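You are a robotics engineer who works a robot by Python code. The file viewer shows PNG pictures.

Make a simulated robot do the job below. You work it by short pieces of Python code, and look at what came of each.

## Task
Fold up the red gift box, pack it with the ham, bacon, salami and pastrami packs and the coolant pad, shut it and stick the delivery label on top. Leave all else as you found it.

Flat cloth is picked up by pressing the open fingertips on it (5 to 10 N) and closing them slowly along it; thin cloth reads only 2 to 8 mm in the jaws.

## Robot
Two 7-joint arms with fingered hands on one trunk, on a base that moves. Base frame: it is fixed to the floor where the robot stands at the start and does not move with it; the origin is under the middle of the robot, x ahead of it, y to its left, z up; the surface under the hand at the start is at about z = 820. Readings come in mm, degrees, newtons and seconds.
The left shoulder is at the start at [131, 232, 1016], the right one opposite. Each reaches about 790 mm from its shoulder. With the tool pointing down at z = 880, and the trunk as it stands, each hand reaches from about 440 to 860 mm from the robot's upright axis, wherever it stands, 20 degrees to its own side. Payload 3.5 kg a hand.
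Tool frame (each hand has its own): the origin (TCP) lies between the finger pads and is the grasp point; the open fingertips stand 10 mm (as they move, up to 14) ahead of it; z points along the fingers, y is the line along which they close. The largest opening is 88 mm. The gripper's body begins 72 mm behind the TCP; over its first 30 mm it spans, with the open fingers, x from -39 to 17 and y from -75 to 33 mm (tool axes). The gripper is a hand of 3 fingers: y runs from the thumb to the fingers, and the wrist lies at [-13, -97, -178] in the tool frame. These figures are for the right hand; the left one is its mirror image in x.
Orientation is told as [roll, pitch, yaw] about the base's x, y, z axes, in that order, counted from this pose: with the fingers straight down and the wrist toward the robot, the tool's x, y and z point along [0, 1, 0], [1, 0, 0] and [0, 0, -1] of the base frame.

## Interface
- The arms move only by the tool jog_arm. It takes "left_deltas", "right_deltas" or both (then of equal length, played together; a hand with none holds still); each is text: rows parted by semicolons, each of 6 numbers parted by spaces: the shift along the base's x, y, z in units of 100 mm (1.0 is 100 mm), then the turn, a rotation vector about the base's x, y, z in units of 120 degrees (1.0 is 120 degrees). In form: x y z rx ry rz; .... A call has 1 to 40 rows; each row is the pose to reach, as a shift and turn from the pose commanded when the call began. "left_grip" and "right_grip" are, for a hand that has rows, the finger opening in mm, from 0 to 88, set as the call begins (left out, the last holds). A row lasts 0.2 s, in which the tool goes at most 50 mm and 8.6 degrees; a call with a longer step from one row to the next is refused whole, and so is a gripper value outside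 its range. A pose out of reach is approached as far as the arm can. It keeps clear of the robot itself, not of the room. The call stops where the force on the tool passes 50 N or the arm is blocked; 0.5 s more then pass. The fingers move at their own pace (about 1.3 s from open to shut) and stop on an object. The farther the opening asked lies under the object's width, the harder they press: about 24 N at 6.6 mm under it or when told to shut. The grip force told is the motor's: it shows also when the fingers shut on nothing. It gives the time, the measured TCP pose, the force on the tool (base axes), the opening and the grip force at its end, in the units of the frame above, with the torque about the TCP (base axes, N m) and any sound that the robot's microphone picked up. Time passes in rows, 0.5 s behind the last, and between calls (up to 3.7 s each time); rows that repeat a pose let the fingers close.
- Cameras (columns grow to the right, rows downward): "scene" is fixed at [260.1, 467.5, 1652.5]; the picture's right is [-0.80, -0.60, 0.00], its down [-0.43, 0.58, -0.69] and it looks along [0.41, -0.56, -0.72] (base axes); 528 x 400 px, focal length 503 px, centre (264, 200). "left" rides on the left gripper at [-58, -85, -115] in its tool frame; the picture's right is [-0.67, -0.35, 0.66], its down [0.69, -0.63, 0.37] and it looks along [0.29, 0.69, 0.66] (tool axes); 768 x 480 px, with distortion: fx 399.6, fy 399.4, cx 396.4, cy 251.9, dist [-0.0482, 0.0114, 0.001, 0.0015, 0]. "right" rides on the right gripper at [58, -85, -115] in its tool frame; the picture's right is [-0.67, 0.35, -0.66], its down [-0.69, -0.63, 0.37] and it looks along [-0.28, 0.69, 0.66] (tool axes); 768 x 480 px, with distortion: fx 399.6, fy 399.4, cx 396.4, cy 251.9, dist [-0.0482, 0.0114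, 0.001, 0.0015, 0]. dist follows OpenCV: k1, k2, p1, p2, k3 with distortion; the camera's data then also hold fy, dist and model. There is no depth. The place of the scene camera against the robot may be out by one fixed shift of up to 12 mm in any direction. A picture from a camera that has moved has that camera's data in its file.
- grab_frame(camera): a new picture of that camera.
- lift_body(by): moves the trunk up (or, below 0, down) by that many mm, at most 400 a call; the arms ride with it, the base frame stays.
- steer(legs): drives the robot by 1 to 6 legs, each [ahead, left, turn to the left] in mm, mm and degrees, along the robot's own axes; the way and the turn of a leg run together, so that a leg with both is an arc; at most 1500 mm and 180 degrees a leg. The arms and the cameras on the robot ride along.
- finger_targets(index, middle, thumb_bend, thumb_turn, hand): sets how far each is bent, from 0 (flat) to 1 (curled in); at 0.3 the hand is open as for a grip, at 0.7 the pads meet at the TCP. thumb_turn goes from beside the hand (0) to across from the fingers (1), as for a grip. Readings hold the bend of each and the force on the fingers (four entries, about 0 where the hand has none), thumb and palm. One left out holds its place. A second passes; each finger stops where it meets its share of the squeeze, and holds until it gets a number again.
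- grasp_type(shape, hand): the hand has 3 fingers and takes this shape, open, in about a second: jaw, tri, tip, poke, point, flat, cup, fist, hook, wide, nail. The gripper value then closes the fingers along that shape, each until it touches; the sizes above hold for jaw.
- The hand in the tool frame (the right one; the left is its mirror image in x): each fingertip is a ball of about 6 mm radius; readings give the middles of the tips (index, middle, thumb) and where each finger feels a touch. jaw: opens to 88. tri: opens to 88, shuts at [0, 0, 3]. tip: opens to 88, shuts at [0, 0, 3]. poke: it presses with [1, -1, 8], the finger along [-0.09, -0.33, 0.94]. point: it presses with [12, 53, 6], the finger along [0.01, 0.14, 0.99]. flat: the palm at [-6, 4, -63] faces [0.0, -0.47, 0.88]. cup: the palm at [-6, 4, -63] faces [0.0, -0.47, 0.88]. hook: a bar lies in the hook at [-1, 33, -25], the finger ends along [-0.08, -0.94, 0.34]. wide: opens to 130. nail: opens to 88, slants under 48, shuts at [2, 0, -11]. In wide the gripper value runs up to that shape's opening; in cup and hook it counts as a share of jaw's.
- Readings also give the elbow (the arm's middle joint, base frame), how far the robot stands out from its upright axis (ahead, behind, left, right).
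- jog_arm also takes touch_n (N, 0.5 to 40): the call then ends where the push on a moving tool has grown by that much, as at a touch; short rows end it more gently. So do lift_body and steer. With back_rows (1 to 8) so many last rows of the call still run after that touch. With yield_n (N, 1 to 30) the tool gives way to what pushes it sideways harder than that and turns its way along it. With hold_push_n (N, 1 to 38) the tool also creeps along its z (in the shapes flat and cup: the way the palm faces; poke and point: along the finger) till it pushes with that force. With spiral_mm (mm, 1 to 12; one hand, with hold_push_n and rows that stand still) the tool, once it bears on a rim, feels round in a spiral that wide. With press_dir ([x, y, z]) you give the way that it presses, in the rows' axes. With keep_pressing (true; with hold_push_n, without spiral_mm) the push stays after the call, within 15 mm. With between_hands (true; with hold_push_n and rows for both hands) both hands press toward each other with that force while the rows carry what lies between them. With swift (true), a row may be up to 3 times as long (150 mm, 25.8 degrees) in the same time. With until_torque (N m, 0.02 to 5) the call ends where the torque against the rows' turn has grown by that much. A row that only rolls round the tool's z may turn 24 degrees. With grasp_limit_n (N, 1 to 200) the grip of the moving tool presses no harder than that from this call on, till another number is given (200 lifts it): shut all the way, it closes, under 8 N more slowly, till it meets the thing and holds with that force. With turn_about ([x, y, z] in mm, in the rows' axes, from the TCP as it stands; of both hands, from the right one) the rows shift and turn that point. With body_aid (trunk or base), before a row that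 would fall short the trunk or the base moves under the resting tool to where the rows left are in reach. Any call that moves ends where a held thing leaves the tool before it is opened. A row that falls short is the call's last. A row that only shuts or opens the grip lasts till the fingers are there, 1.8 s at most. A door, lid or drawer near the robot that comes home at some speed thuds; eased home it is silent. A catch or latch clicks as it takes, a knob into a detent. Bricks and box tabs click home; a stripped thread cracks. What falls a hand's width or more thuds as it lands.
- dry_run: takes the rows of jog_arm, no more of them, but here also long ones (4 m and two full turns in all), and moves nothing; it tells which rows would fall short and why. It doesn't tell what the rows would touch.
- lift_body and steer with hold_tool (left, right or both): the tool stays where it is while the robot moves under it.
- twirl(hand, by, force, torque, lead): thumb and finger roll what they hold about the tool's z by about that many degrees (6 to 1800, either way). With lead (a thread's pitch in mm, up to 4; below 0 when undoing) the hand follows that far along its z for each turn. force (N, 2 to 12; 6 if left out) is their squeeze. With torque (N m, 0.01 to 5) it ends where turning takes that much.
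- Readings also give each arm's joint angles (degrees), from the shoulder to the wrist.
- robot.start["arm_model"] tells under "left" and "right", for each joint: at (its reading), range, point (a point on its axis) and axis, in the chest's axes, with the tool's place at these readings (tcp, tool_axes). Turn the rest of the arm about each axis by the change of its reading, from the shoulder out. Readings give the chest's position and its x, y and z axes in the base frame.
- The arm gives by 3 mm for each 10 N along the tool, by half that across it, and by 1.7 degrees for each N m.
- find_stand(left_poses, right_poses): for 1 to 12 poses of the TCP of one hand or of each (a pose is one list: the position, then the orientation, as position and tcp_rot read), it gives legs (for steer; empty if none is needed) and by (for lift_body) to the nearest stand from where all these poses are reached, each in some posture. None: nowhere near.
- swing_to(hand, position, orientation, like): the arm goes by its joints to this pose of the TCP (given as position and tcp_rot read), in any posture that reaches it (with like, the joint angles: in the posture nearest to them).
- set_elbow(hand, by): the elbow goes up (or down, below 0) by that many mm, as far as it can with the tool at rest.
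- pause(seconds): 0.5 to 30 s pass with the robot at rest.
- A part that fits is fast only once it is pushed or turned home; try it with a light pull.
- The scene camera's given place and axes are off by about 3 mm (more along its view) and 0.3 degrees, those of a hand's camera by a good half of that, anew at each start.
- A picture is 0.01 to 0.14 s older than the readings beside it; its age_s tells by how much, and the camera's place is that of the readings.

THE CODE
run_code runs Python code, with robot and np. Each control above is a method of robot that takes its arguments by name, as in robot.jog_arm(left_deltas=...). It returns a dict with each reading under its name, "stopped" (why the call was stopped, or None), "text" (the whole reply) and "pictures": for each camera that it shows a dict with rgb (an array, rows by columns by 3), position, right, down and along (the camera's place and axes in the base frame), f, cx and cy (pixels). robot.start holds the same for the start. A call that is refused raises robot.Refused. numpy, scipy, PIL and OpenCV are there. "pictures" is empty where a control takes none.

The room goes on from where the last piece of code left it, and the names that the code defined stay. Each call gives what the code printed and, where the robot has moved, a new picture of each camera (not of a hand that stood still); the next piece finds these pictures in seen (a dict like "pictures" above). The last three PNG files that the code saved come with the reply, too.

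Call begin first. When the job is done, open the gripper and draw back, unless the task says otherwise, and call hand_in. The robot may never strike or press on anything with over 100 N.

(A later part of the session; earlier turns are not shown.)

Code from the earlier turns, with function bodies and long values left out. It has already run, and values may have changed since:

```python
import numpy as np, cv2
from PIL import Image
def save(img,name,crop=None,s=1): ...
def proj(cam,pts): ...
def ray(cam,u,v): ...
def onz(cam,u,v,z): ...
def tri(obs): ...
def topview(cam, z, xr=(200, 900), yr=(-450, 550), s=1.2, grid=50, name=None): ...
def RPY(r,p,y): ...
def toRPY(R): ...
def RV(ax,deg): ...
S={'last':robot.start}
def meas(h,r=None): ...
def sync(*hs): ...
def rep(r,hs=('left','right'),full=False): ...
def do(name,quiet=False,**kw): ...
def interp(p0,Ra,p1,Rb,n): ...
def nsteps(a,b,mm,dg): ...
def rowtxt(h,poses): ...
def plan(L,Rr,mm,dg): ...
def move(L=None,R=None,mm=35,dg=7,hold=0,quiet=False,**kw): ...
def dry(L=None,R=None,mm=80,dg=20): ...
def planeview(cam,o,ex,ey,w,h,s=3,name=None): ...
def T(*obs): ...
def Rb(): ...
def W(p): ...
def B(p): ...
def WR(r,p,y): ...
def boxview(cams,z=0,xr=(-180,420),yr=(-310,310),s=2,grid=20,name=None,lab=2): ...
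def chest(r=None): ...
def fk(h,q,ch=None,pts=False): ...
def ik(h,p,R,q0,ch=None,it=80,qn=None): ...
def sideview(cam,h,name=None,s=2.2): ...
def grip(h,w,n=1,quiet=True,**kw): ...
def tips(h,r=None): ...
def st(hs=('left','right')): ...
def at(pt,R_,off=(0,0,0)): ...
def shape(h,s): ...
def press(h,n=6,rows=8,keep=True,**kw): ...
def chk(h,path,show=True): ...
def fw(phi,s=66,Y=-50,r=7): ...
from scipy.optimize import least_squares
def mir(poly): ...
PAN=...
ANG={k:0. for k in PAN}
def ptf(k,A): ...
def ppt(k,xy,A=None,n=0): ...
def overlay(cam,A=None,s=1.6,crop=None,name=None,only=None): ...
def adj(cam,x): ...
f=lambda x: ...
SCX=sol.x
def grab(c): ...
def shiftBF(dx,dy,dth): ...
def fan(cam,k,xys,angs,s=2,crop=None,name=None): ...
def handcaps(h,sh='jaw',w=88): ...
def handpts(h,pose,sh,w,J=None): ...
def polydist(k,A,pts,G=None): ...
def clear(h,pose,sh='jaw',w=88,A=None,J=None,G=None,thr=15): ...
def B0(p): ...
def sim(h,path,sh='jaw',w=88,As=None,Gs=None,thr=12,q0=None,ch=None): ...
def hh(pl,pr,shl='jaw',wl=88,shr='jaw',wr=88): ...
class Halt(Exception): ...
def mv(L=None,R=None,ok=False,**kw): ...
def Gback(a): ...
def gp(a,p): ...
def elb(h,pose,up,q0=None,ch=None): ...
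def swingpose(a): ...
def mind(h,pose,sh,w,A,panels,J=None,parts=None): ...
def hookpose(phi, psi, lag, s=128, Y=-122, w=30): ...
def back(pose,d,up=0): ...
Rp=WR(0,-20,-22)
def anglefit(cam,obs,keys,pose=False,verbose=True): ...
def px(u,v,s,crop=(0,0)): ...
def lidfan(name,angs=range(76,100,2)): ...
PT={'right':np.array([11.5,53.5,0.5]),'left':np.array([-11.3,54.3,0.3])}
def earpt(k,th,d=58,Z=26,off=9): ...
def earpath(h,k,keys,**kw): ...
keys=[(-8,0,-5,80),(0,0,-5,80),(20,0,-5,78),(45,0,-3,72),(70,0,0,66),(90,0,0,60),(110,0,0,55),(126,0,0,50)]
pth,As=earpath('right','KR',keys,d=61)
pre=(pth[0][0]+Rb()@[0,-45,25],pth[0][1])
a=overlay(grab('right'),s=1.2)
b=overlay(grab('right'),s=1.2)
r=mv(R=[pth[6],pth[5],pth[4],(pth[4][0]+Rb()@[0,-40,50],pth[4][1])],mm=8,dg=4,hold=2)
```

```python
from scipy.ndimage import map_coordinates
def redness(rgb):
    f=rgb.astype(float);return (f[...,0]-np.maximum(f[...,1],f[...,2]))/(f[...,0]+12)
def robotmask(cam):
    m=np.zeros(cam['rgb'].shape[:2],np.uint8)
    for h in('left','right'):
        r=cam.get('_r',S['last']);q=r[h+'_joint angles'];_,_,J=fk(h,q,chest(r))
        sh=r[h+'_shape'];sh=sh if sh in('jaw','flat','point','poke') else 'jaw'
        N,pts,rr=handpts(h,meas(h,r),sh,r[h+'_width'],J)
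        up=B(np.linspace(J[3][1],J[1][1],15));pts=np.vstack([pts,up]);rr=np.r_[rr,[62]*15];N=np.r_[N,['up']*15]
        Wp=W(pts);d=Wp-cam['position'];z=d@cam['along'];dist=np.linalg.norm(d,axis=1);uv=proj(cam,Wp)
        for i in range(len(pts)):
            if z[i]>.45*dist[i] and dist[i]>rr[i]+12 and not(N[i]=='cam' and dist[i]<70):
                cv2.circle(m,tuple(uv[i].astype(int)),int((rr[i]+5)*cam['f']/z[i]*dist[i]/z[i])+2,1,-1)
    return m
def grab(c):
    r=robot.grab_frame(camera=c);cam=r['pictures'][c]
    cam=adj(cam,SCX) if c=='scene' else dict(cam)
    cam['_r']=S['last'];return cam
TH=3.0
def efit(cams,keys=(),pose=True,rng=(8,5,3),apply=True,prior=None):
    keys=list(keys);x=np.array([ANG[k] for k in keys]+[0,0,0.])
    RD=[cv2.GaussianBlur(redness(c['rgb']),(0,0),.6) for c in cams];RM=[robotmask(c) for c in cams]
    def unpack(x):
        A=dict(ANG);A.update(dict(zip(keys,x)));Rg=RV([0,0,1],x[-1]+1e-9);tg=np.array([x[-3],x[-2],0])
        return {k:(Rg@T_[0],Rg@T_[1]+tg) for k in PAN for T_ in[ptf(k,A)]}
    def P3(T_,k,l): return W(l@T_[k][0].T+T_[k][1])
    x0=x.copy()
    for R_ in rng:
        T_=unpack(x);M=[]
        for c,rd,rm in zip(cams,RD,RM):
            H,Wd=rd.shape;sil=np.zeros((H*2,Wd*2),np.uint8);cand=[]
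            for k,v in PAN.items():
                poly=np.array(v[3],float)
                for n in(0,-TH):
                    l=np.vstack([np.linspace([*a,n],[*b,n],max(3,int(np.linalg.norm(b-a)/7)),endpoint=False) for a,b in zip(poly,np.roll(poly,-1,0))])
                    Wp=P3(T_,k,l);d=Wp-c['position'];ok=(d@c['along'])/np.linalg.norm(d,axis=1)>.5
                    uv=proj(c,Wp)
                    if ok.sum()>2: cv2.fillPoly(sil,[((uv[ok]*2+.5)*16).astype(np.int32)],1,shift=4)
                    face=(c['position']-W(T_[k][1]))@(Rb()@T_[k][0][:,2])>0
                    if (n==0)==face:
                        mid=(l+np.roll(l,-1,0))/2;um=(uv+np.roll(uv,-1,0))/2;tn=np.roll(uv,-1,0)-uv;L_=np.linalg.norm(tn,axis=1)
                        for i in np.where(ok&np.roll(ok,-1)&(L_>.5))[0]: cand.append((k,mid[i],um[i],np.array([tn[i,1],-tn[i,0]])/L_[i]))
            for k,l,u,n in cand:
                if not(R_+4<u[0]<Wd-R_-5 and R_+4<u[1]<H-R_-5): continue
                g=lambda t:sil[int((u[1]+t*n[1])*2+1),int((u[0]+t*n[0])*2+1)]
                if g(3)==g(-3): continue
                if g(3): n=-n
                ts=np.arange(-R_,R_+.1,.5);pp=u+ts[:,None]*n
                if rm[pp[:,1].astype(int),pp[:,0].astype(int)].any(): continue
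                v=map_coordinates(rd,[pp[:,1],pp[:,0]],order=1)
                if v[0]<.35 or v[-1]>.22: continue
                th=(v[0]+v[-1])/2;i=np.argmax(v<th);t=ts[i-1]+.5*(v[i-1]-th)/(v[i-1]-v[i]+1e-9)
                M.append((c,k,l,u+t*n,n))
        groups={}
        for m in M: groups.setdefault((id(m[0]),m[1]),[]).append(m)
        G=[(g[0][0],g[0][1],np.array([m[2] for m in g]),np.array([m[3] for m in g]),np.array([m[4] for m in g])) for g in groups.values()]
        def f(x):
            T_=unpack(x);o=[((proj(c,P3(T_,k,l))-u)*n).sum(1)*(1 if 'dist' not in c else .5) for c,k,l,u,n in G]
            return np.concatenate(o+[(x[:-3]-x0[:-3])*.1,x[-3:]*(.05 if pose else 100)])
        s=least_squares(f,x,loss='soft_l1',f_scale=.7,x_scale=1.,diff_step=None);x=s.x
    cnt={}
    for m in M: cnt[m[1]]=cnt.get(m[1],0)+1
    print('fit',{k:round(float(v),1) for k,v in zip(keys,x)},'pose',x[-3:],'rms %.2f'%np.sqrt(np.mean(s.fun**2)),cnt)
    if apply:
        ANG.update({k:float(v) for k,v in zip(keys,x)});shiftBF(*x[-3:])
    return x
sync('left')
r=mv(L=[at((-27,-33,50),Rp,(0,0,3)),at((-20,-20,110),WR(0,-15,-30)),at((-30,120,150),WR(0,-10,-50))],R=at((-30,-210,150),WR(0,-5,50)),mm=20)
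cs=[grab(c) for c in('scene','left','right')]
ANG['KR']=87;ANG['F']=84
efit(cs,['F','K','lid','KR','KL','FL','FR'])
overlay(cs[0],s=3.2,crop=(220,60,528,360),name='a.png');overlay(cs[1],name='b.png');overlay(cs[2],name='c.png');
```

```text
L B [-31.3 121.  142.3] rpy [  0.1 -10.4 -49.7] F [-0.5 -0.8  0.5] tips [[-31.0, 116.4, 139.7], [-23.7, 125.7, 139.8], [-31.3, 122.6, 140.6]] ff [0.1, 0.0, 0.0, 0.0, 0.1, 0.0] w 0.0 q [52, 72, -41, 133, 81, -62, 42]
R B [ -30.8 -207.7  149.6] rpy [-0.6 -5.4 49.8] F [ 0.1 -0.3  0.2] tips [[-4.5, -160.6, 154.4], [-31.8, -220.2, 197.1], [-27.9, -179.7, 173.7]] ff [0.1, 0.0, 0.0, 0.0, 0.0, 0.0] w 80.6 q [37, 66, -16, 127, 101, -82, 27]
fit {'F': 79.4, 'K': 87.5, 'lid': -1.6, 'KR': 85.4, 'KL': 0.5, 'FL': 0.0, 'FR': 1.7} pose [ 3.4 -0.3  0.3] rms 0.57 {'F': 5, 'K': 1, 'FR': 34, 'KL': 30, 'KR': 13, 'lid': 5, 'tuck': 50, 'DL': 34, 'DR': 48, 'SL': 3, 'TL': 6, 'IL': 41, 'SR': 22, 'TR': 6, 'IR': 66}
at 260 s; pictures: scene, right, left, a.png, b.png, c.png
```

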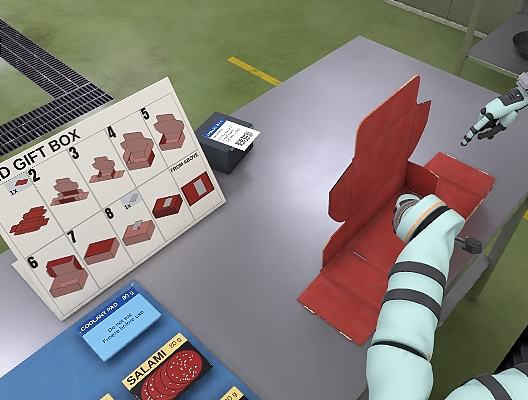

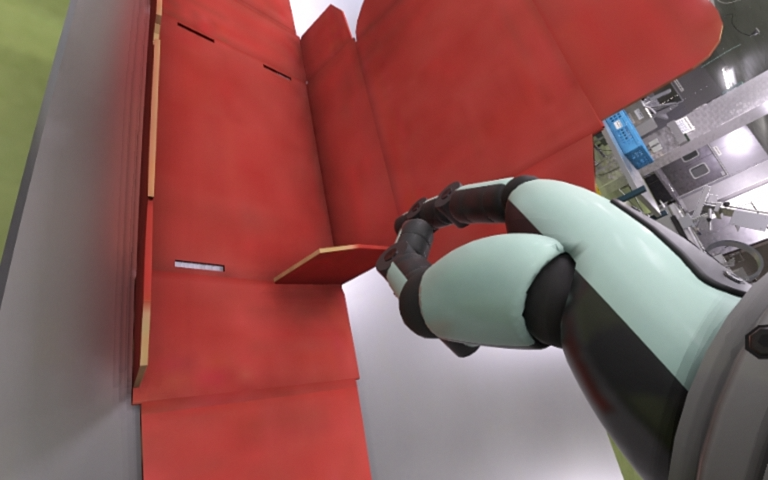

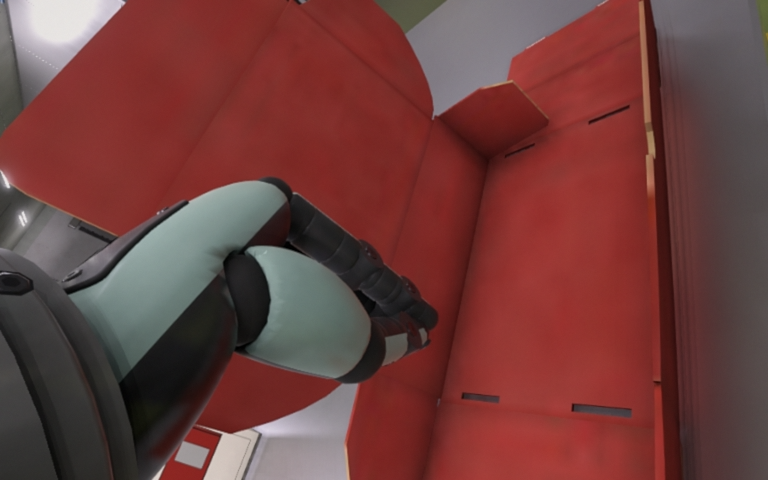

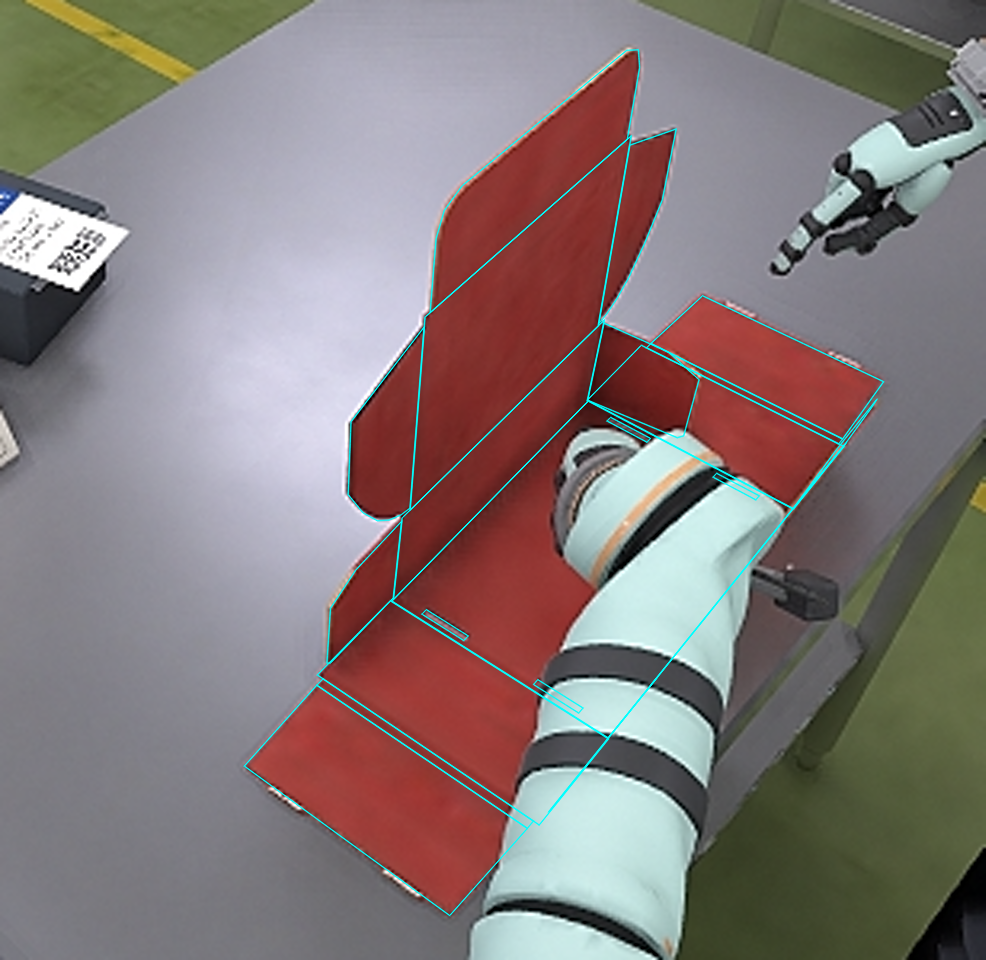

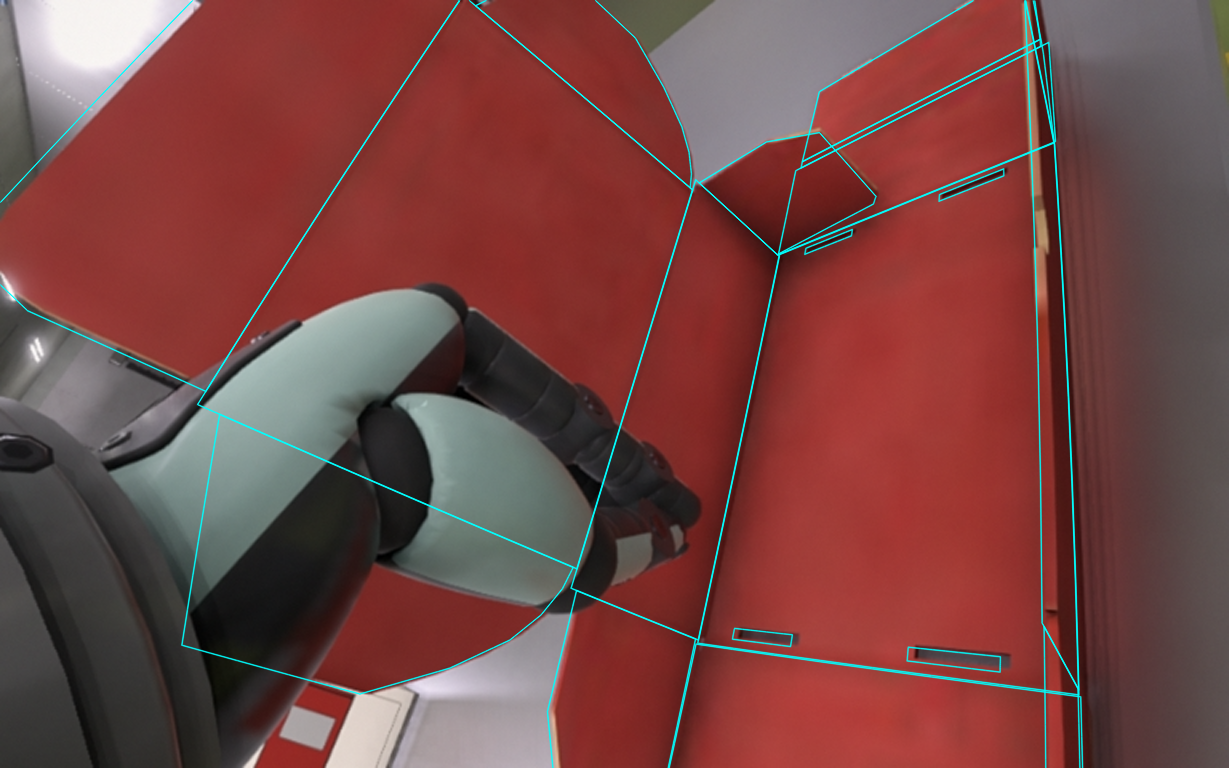

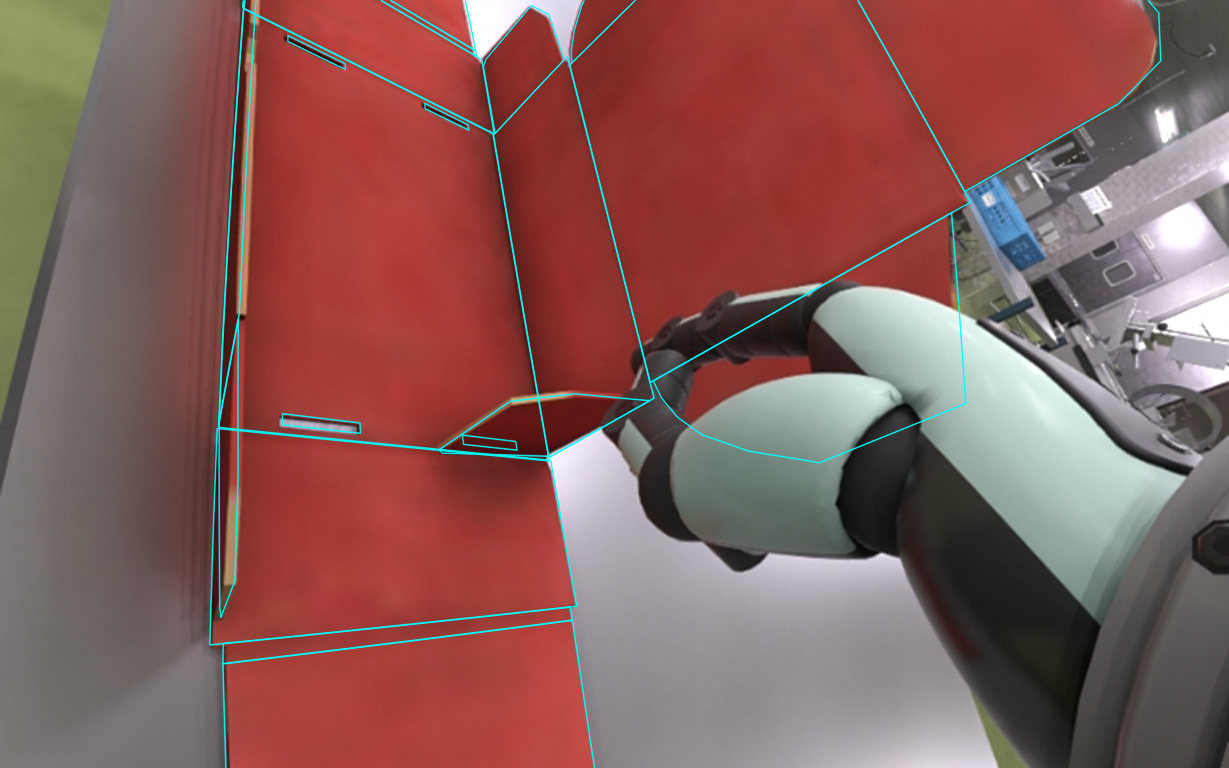

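```python
RLp=WR(0,0,-86)
def pinL(X=0,Y=25,n=12,R_=None,w=88,h='left'):
    R_=RLp if R_ is None else R_;key='L' if h=='left' else 'R'
    mv(**{key:at((X,Y,26),R_),h+'_grip':w},mm=15)
    mv(**{key:at((X,Y,0),R_)},touch_n=3,mm=4)
    return press(h,n,rows=6,press_dir=[0,0,-1])
print(clear('left',at((0,25,11),RLp),A=dict(ANG,F=130),thr=25))
def fwp(ph,Y=-62,pt=-25,yw=42): return at(ppt('F',(-80-62,Y),dict(ANG,F=ph),n=-9.5),WR(0,pt,yw),PT['right'])
fk_=[(65,-28),(80,-26),(100,-22),(115,-18),(128,-14)]
pth=[fwp(ph,pt=pt) for ph,pt in fk_]
pre=(pth[0][0]+Rb()@[-10,-20,55],pth[0][1])
sim('right',[pre]+pth,sh='point',As=[ANG]+[dict(ANG,F=max(a,80)) for a,_ in fk_],thr=14);dry(R=[pre]+pth)
print(hh(at((0,25,11),RLp),pth[-1],shr='point'))
```

```text
index-floor:-1 middle-floor:-1 thumb-floor:0 index-table:2 middle-table:2 thumb-table:3 thumb-F:8 index-F:18 palm-F:18
[-152. -122.   85.] [ -4  43 -18 144  46 -61  26] ERR 69 9 
[-142. -102.   30.] [ -5  36 -26 143  37 -53  17]  
[-128. -103.   39.] [  0  36 -25 143  41 -60  22]  index-F:1
[-108. -104.   46.] [  8  36 -25 141  47 -69  27]  index-F:1
[ -93. -105.   47.] [ 13  36 -25 139  52 -77  32]  index-F:1
[ -80. -105.   45.] [ 18  36 -26 136  57 -82  35]  index-F:1
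right hand would fall short: row 2, 3, 4, 5 (row 2: joint 4 at its end (1 is at the shoulder); short by 28.0 mm and 4.0 degrees; another posture of the arm reaches the last pose; with body_aid the robot looks for a place from which the rows are in reach)
right fingertips at the last pose, as now bent (base frame): [[381.0, -324.0, 877.0], [337.0, -380.0, 909.0], [353.0, -340.0, 891.0]]
(51, 'index', 'index')
at 260 s; pictures: scene
```

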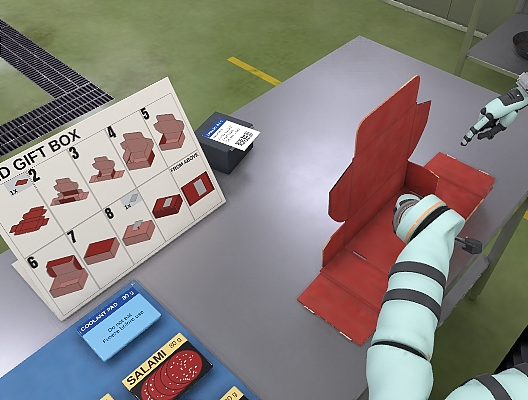

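```python
r=do('steer',legs=[[-50,0,0]],quiet=True);print(r['stopped'],B([*r['robot x, y, heading'][:2],820]))
r=mv(L=[at((-20,60,130),WR(0,0,-75)),at((0,25,90),RLp)],left_grip=88)
pinL()
pre=(pth[0][0]+Rb()@[0,-25,60],pth[0][1])
sim('right',[pre]+pth,sh='point',As=[ANG]+[dict(ANG,F=max(a,80)) for a,_ in fk_],thr=14)
r=mv(R=[pre],mm=20)
r=mv(R=[pth[0]],mm=10)
r=mv(R=pth[1:],mm=5,hold=10)
cs=[grab(c) for c in('scene','left','right')];ANG['F']=127
efit(cs,['F','K','lid','KR','FL','FR'])
r=mv(R=[pth[3],pth[2],pth[1],pth[0]],mm=8,hold=3)
cs=[grab(c) for c in('scene','left','right')];ANG['F']=88
efit(cs,['F','K','lid','KR','FL','FR'])
overlay(cs[0],s=3.2,crop=(220,60,528,360),name='a.png');overlay(cs[1],name='b.png');
```

```text
None [-525.3   -3.2    0. ]
L B [ 5.3 23.5 91.8] rpy [  0.   -0.2 -86.2] F [ 0.7 -1.   0. ] tips [[3.4, -25.0, 88.7], [17.3, -26.2, 89.1], [1.9, 73.0, 90.0]] ff [0.1, 0.1, 0.1, 0.0, 0.0, 0.0] w 87.1 q [71, 40, -53, 87, 113, -78, -11]
L B [ 2.3 22.7 25.1] rpy [  0.   -0.1 -86.2] F [ 0.6 -0.3  0.4] tips [[0.4, -25.9, 21.9], [14.2, -27.1, 22.3], [-1.2, 72.1, 23.4]] ff [0.0, 0.0, 0.0, 0.1, 0.0, 0.0] w 87.1 q [65, 37, -54, 83, 107, -73, -17]
["stopped in row 6 (left hand): the force on the tool changed by as much as was asked; the commanded pose now lies on the row's line, as far along as the tool got"]
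L B [ 2.6 23.1 12.4] rpy [  0.1  -0.3 -86.2] F [-0.   0.3  1. ] tips [[0.8, -25.5, 9.3], [16.0, -26.4, 9.7], [-0.8, 72.6, 10.5]] ff [0.1, 1.0, 0.0, 0.0, 0.0, 0.0] w 86.7 q [64, 36, -54, 82, 106, -72, -19]
L B [ 1.9 22.  11.5] rpy [  0.3  -1.4 -85.9] F [ 0.9  3.2 13.5] tips [[0.3, -26.6, 9.4], [14.8, -27.4, 10.0], [-1.8, 71.4, 8.7]] ff [0.0, 12.7, 0.1, 0.1, 0.7, 0.0] w 86.7 q [63, 36, -54, 82, 106, -71, -20]
[-142. -127.   90.] [  8  43 -17 143  54 -62  26]  
[-142. -102.   30.] [  4  36 -25 136  43 -54  17]  
[-128. -103.   39.] [  9  36 -24 135  47 -59  21]  index-F:1
[-108. -104.   46.] [ 16  36 -24 132  52 -67  26]  index-F:1
[ -93. -105.   47.] [ 21  37 -25 129  56 -73  29]  index-F:1
[ -80. -105.   45.] [ 26  37 -26 126  60 -78  32]  index-F:1
R B [-141.7 -125.9   91.1] rpy [  0.  -27.9  41.8] F [-0.1  0.3  0. ] tips [[-113.5, -86.8, 115.9], [-157.0, -150.1, 131.0], [-143.0, -106.2, 122.4]] ff [0.1, 0.0, 0.0, 0.0, 0.0, 0.0] w 80.6 q [8, 42, -17, 144, 54, -63, 27]
R B [-142.1 -103.    30.8] rpy [  0.1 -27.8  41.9] F [ 0.4 -0.7  0.5] tips [[-113.9, -63.9, 55.5], [-157.2, -127.3, 70.8], [-143.4, -83.3, 62.1]] ff [0.0, 0.0, 0.1, 0.1, 0.1, 0.0] w 80.6 q [4, 36, -25, 136, 43, -54, 18]
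R B [ -80.9 -103.9   46.6] rpy [ -0.1 -14.   42.4] F [-3.8 -0.4  0.3] tips [[-50.7, -62.1, 58.7], [-88.3, -121.2, 92.0], [-77.1, -79.3, 74.1]] ff [4.5, 0.0, 0.0, 0.0, 0.0, 0.0] w 0.0 q [26, 37, -26, 127, 60, -79, 32]
fit {'F': 130.6, 'K': 88.3, 'lid': -2.2, 'KR': 79.2, 'FL': -0.0, 'FR': 1.0} pose [ 1.8 -0.   0. ] rms 0.54 {'floor': 15, 'F': 48, 'K': 1, 'KL': 25, 'KR': 8, 'lid': 4, 'tuck': 49, 'DL': 28, 'DR': 31, 'SL': 2, 'TL': 3, 'IL': 38, 'SR': 12, 'IR': 35, 'FR': 13}
R B [-143.7 -104.2   30.1] rpy [ -0.1 -27.8  41.8] F [-0.5 -0.4 -0.6] tips [[-117.0, -63.5, 54.3], [-159.1, -128.3, 70.1], [-145.0, -84.4, 61.4]] ff [0.1, 0.0, 0.0, 0.1, 0.0, 0.0] w 80.3 q [4, 36, -24, 136, 43, -55, 18]
fit {'F': 81.5, 'K': 87.2, 'lid': -1.1, 'KR': 81.3, 'FL': 7.2, 'FR': 2.1} pose [-1.4 -0.3  0. ] rms 0.54 {'floor': 16, 'F': 57, 'K': 1, 'FR': 37, 'KL': 17, 'KR': 8, 'lid': 4, 'tuck': 49, 'DL': 28, 'DR': 31, 'SL': 3, 'TL': 3, 'IL': 45, 'SR': 11, 'TR': 3, 'IR': 59, 'FL': 4}
at 282 s; pictures: scene, right, left, a.png, b.png
```

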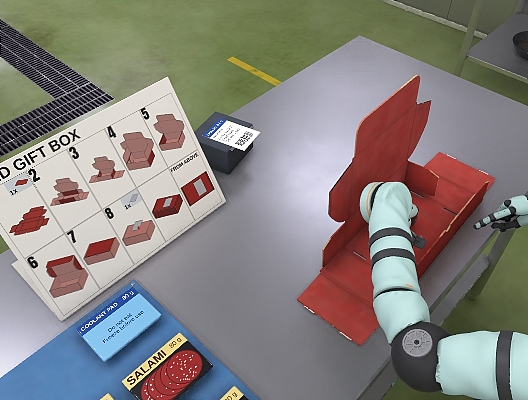

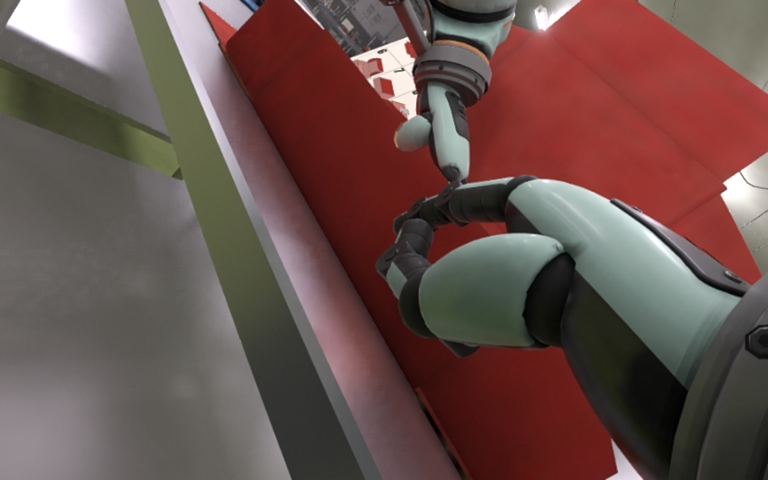

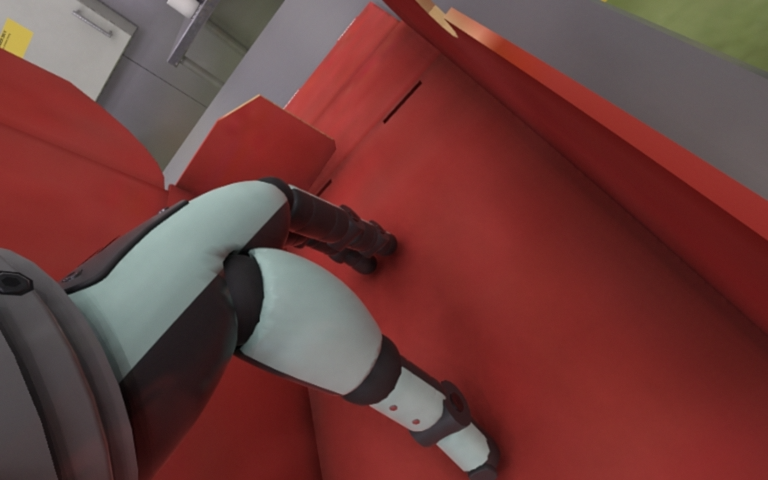

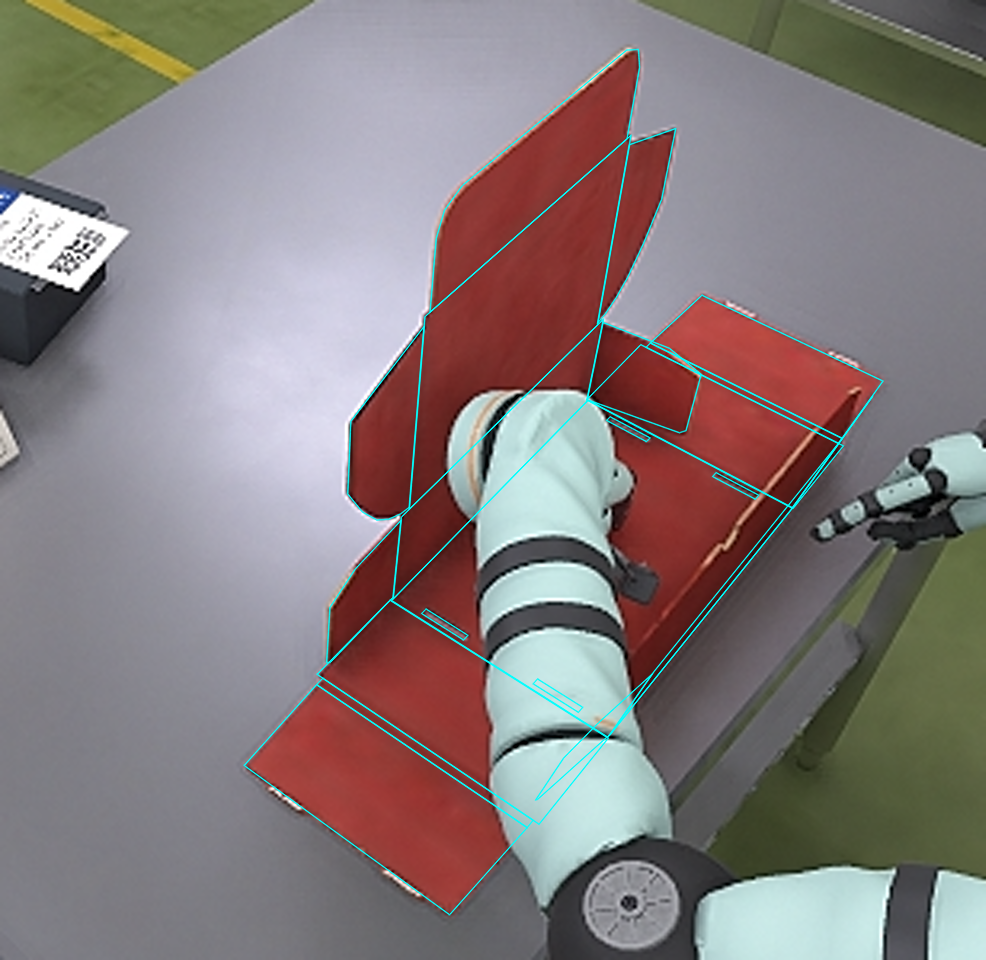

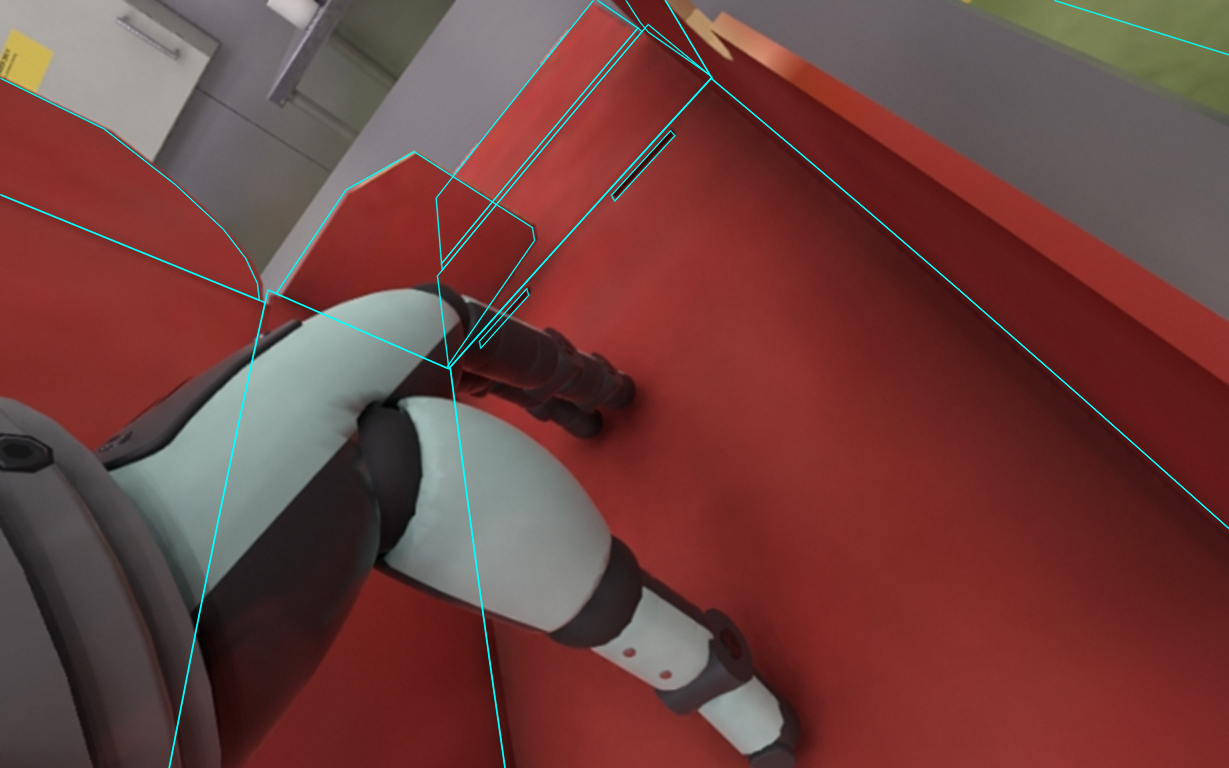

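```python
ANG.update(F=97,FL=0,FR=0)
efit(cs,['F','K','lid','KR'])
for i in range(2):
    do('pause',seconds=20,quiet=True)
    cs=[grab(c) for c in('scene','left','right')];efit(cs,['F','K','lid','KR'])
overlay(cs[0],s=3.2,crop=(220,60,528,360),name='a.png'); overlay(cs[1],name='b.png')
```

```text
fit {'F': 96.0, 'K': 87.4, 'lid': -1.3, 'KR': 81.1} pose [ 0.3 -0.1  0. ] rms 0.54 {'floor': 16, 'F': 27, 'K': 1, 'FR': 20, 'KL': 17, 'KR': 8, 'lid': 4, 'tuck': 49, 'DL': 28, 'DR': 30, 'SL': 2, 'TL': 3, 'IL': 46, 'SR': 11, 'TR': 3, 'IR': 59, 'FL': 7}
fit {'F': 96.2, 'K': 87.2, 'lid': -1.2, 'KR': 80.5} pose [-0.2 -0.1 -0.1] rms 0.55 {'floor': 16, 'F': 27, 'K': 1, 'FR': 20, 'KL': 17, 'KR': 7, 'lid': 4, 'tuck': 49, 'DL': 28, 'DR': 31, 'SL': 2, 'TL': 3, 'IL': 43, 'SR': 11, 'TR': 3, 'IR': 64, 'FL': 8}
fit {'F': 96.9, 'K': 87.2, 'lid': -1.1, 'KR': 80.6} pose [-0.1  0.   0. ] rms 0.54 {'floor': 16, 'F': 27, 'K': 1, 'FR': 19, 'KL': 17, 'KR': 7, 'lid': 4, 'tuck': 50, 'DL': 28, 'DR': 31, 'SL': 2, 'TL': 3, 'IL': 43, 'SR': 11, 'TR': 3, 'IR': 64, 'FL': 8}
at 322 s; pictures: scene, a.png, b.png
```

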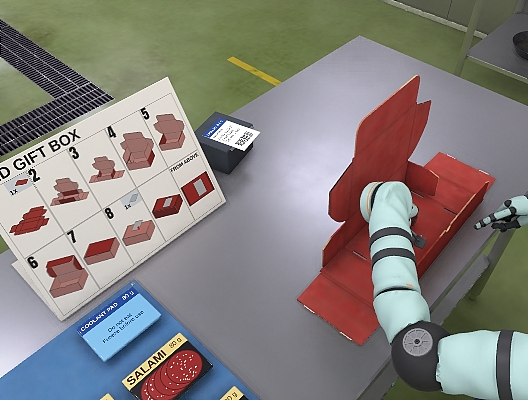

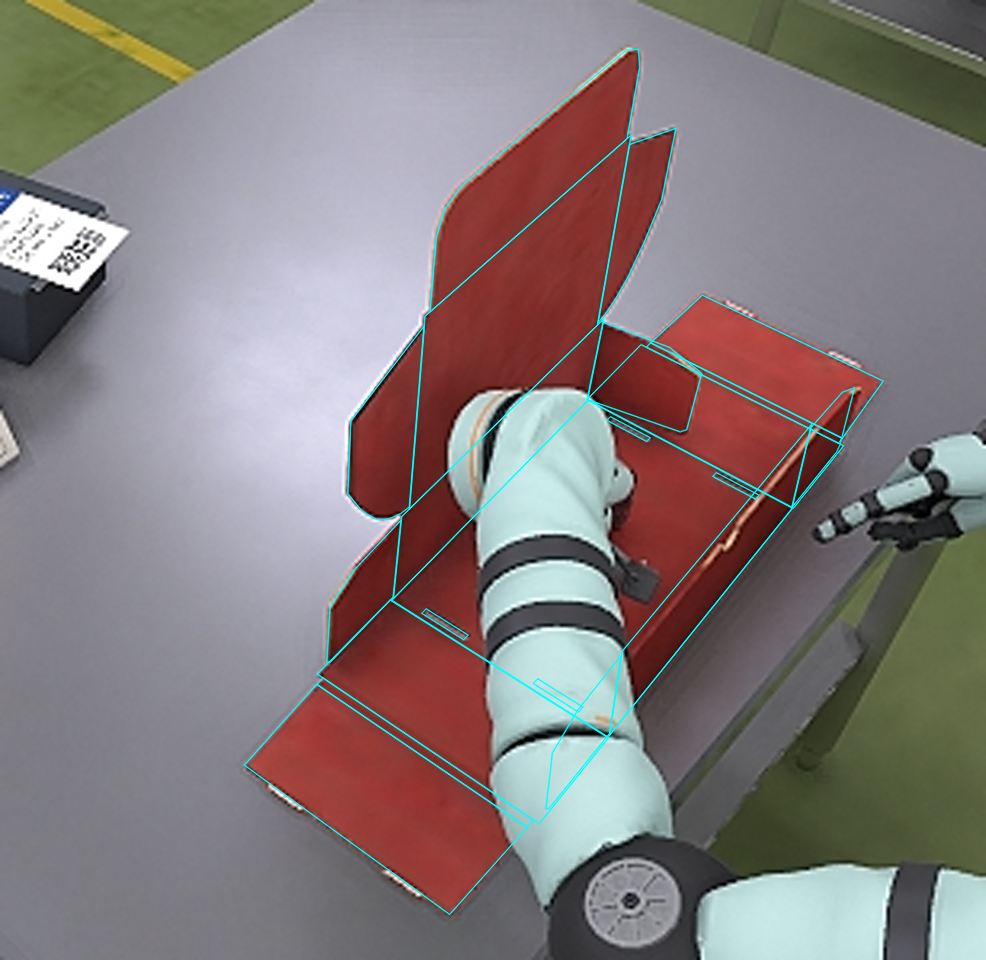

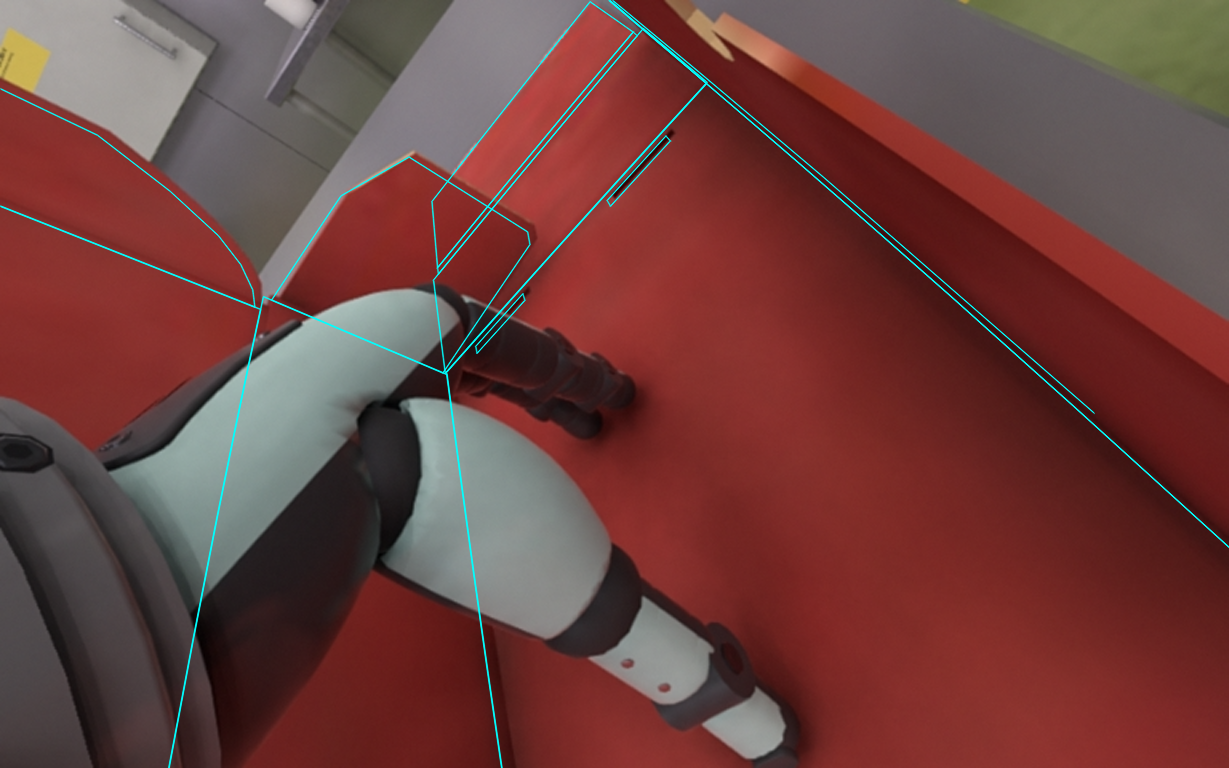

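```python
ANG['F']=93
keys=[(-10,0,-10,35),(0,0,-10,35),(20,0,-8,40),(45,0,-5,50),(70,0,-2,62),(90,0,0,70),(110,0,0,76),(127,0,0,80)]
pth,As=earpath('right','FR',keys,d=60)
pre=at((-125,-140,50),WR(0,-15,38),PT['right'])
sim('right',[pre]+pth,sh='point',As=[ANG]+As,thr=14)
print([hh(meas('left'),p,'jaw',88,'point') for p in pth[-2:]])
r=mv(R=[pre,pth[0]],mm=12)
r=mv(R=pth[1:4],mm=5,dg=4,hold=1)
r=mv(R=pth[4:6],mm=5,dg=4,hold=1)
r=mv(R=pth[6:],mm=5,dg=4,hold=9)
ANG['FR']=127;overlay(grab('right'),name='a.png')
r=mv(R=[pth[6],pth[5],pth[4],(pth[4][0]+Rb()@[10,-35,40],pth[4][1])],mm=8,dg=4,hold=2)
ANG['FR']=88
overlay(grab('right'),name='b.png');
```

```text
[-159. -181.   37.] [  3  49 -15 140  58 -67  28]  
[-135. -220.   18.] [  6  53 -14 133  63 -67  27]  index-FR:10
[-124. -222.   18.] [  7  53 -14 131  64 -67  26]  index-FR:0
[-100. -225.   18.] [ 15  55 -17 125  73 -66  20]  index-FR:0
[ -68. -220.   20.] [ 26  56 -23 114  86 -68   7]  index-FR:0
[ -40. -204.   22.] [ 37  54 -30 104  98 -74  -6]  index-FR:0
[ -26. -186.   23.] [ 44  50 -33  97 103 -80 -11]  index-FR:0
[ -21. -165.   23.] [ 47  47 -35  93 106 -83 -16]  index-FR:-1 middle-KR:14
[ -23. -148.   24.] [ 49  45 -36  92 108 -84 -17]  index-FR:-1
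[(71, 'index', 'index'), (57, 'index', 'index')]
R B [-134.9 -218.7   19.1] rpy [ -0.1 -10.1  34.9] F [-0.1  0.1  0. ] tips [[-99.3, -178.6, 27.9], [-142.0, -233.1, 65.6], [-126.5, -193.8, 45.2]] ff [0.0, 0.0, 0.1, 0.1, 0.0, 0.0] w 80.3 q [5, 53, -14, 134, 63, -68, 28]
R B [ -66.7 -218.7   19.5] rpy [ 0.1 -4.9 49.9] F [-0.  -0.9  0. ] tips [[-41.5, -171.8, 24.2], [-67.0, -231.3, 67.0], [-63.6, -190.8, 43.6]] ff [1.1, 0.1, 0.1, 0.0, 0.0, 0.0] w 0.0 q [25, 55, -22, 115, 86, -70, 8]
R B [ -25.4 -184.6   22.1] rpy [ 0.  -0.3 69.9] F [ 0.7 -0.   0.5] tips [[-17.4, -131.2, 23.5], [-20.1, -192.9, 70.3], [-31.4, -155.5, 44.2]] ff [0.8, 0.0, 0.0, 0.0, 0.1, 0.0] w 80.6 q [42, 49, -31, 98, 103, -82, -10]
R B [ -23.  -147.6   24.3] rpy [ 0.1  0.1 80. ] F [ 0.2 -0.7  0.3] tips [[-25.2, -94.6, 22.4], [-16.2, -154.5, 72.5], [-33.9, -119.8, 46.3]] ff [0.7, 0.1, 0.0, 0.0, 0.0, 0.0] w 0.0 q [48, 44, -34, 94, 107, -86, -16]
R B [ -30.6 -239.2   63.2] rpy [ 0.2 -2.2 62.1] F [-1.1  0.1  0.7] tips [[-16.7, -187.6, 65.1], [-27.1, -249.6, 111.1], [-32.9, -210.2, 86.2]] ff [0.1, 0.1, 0.0, 0.0, 0.1, 0.1] w 80.7 q [38, 58, -24, 103, 107, -80, -7]
at 340 s; pictures: scene, right, a.png, b.png
```

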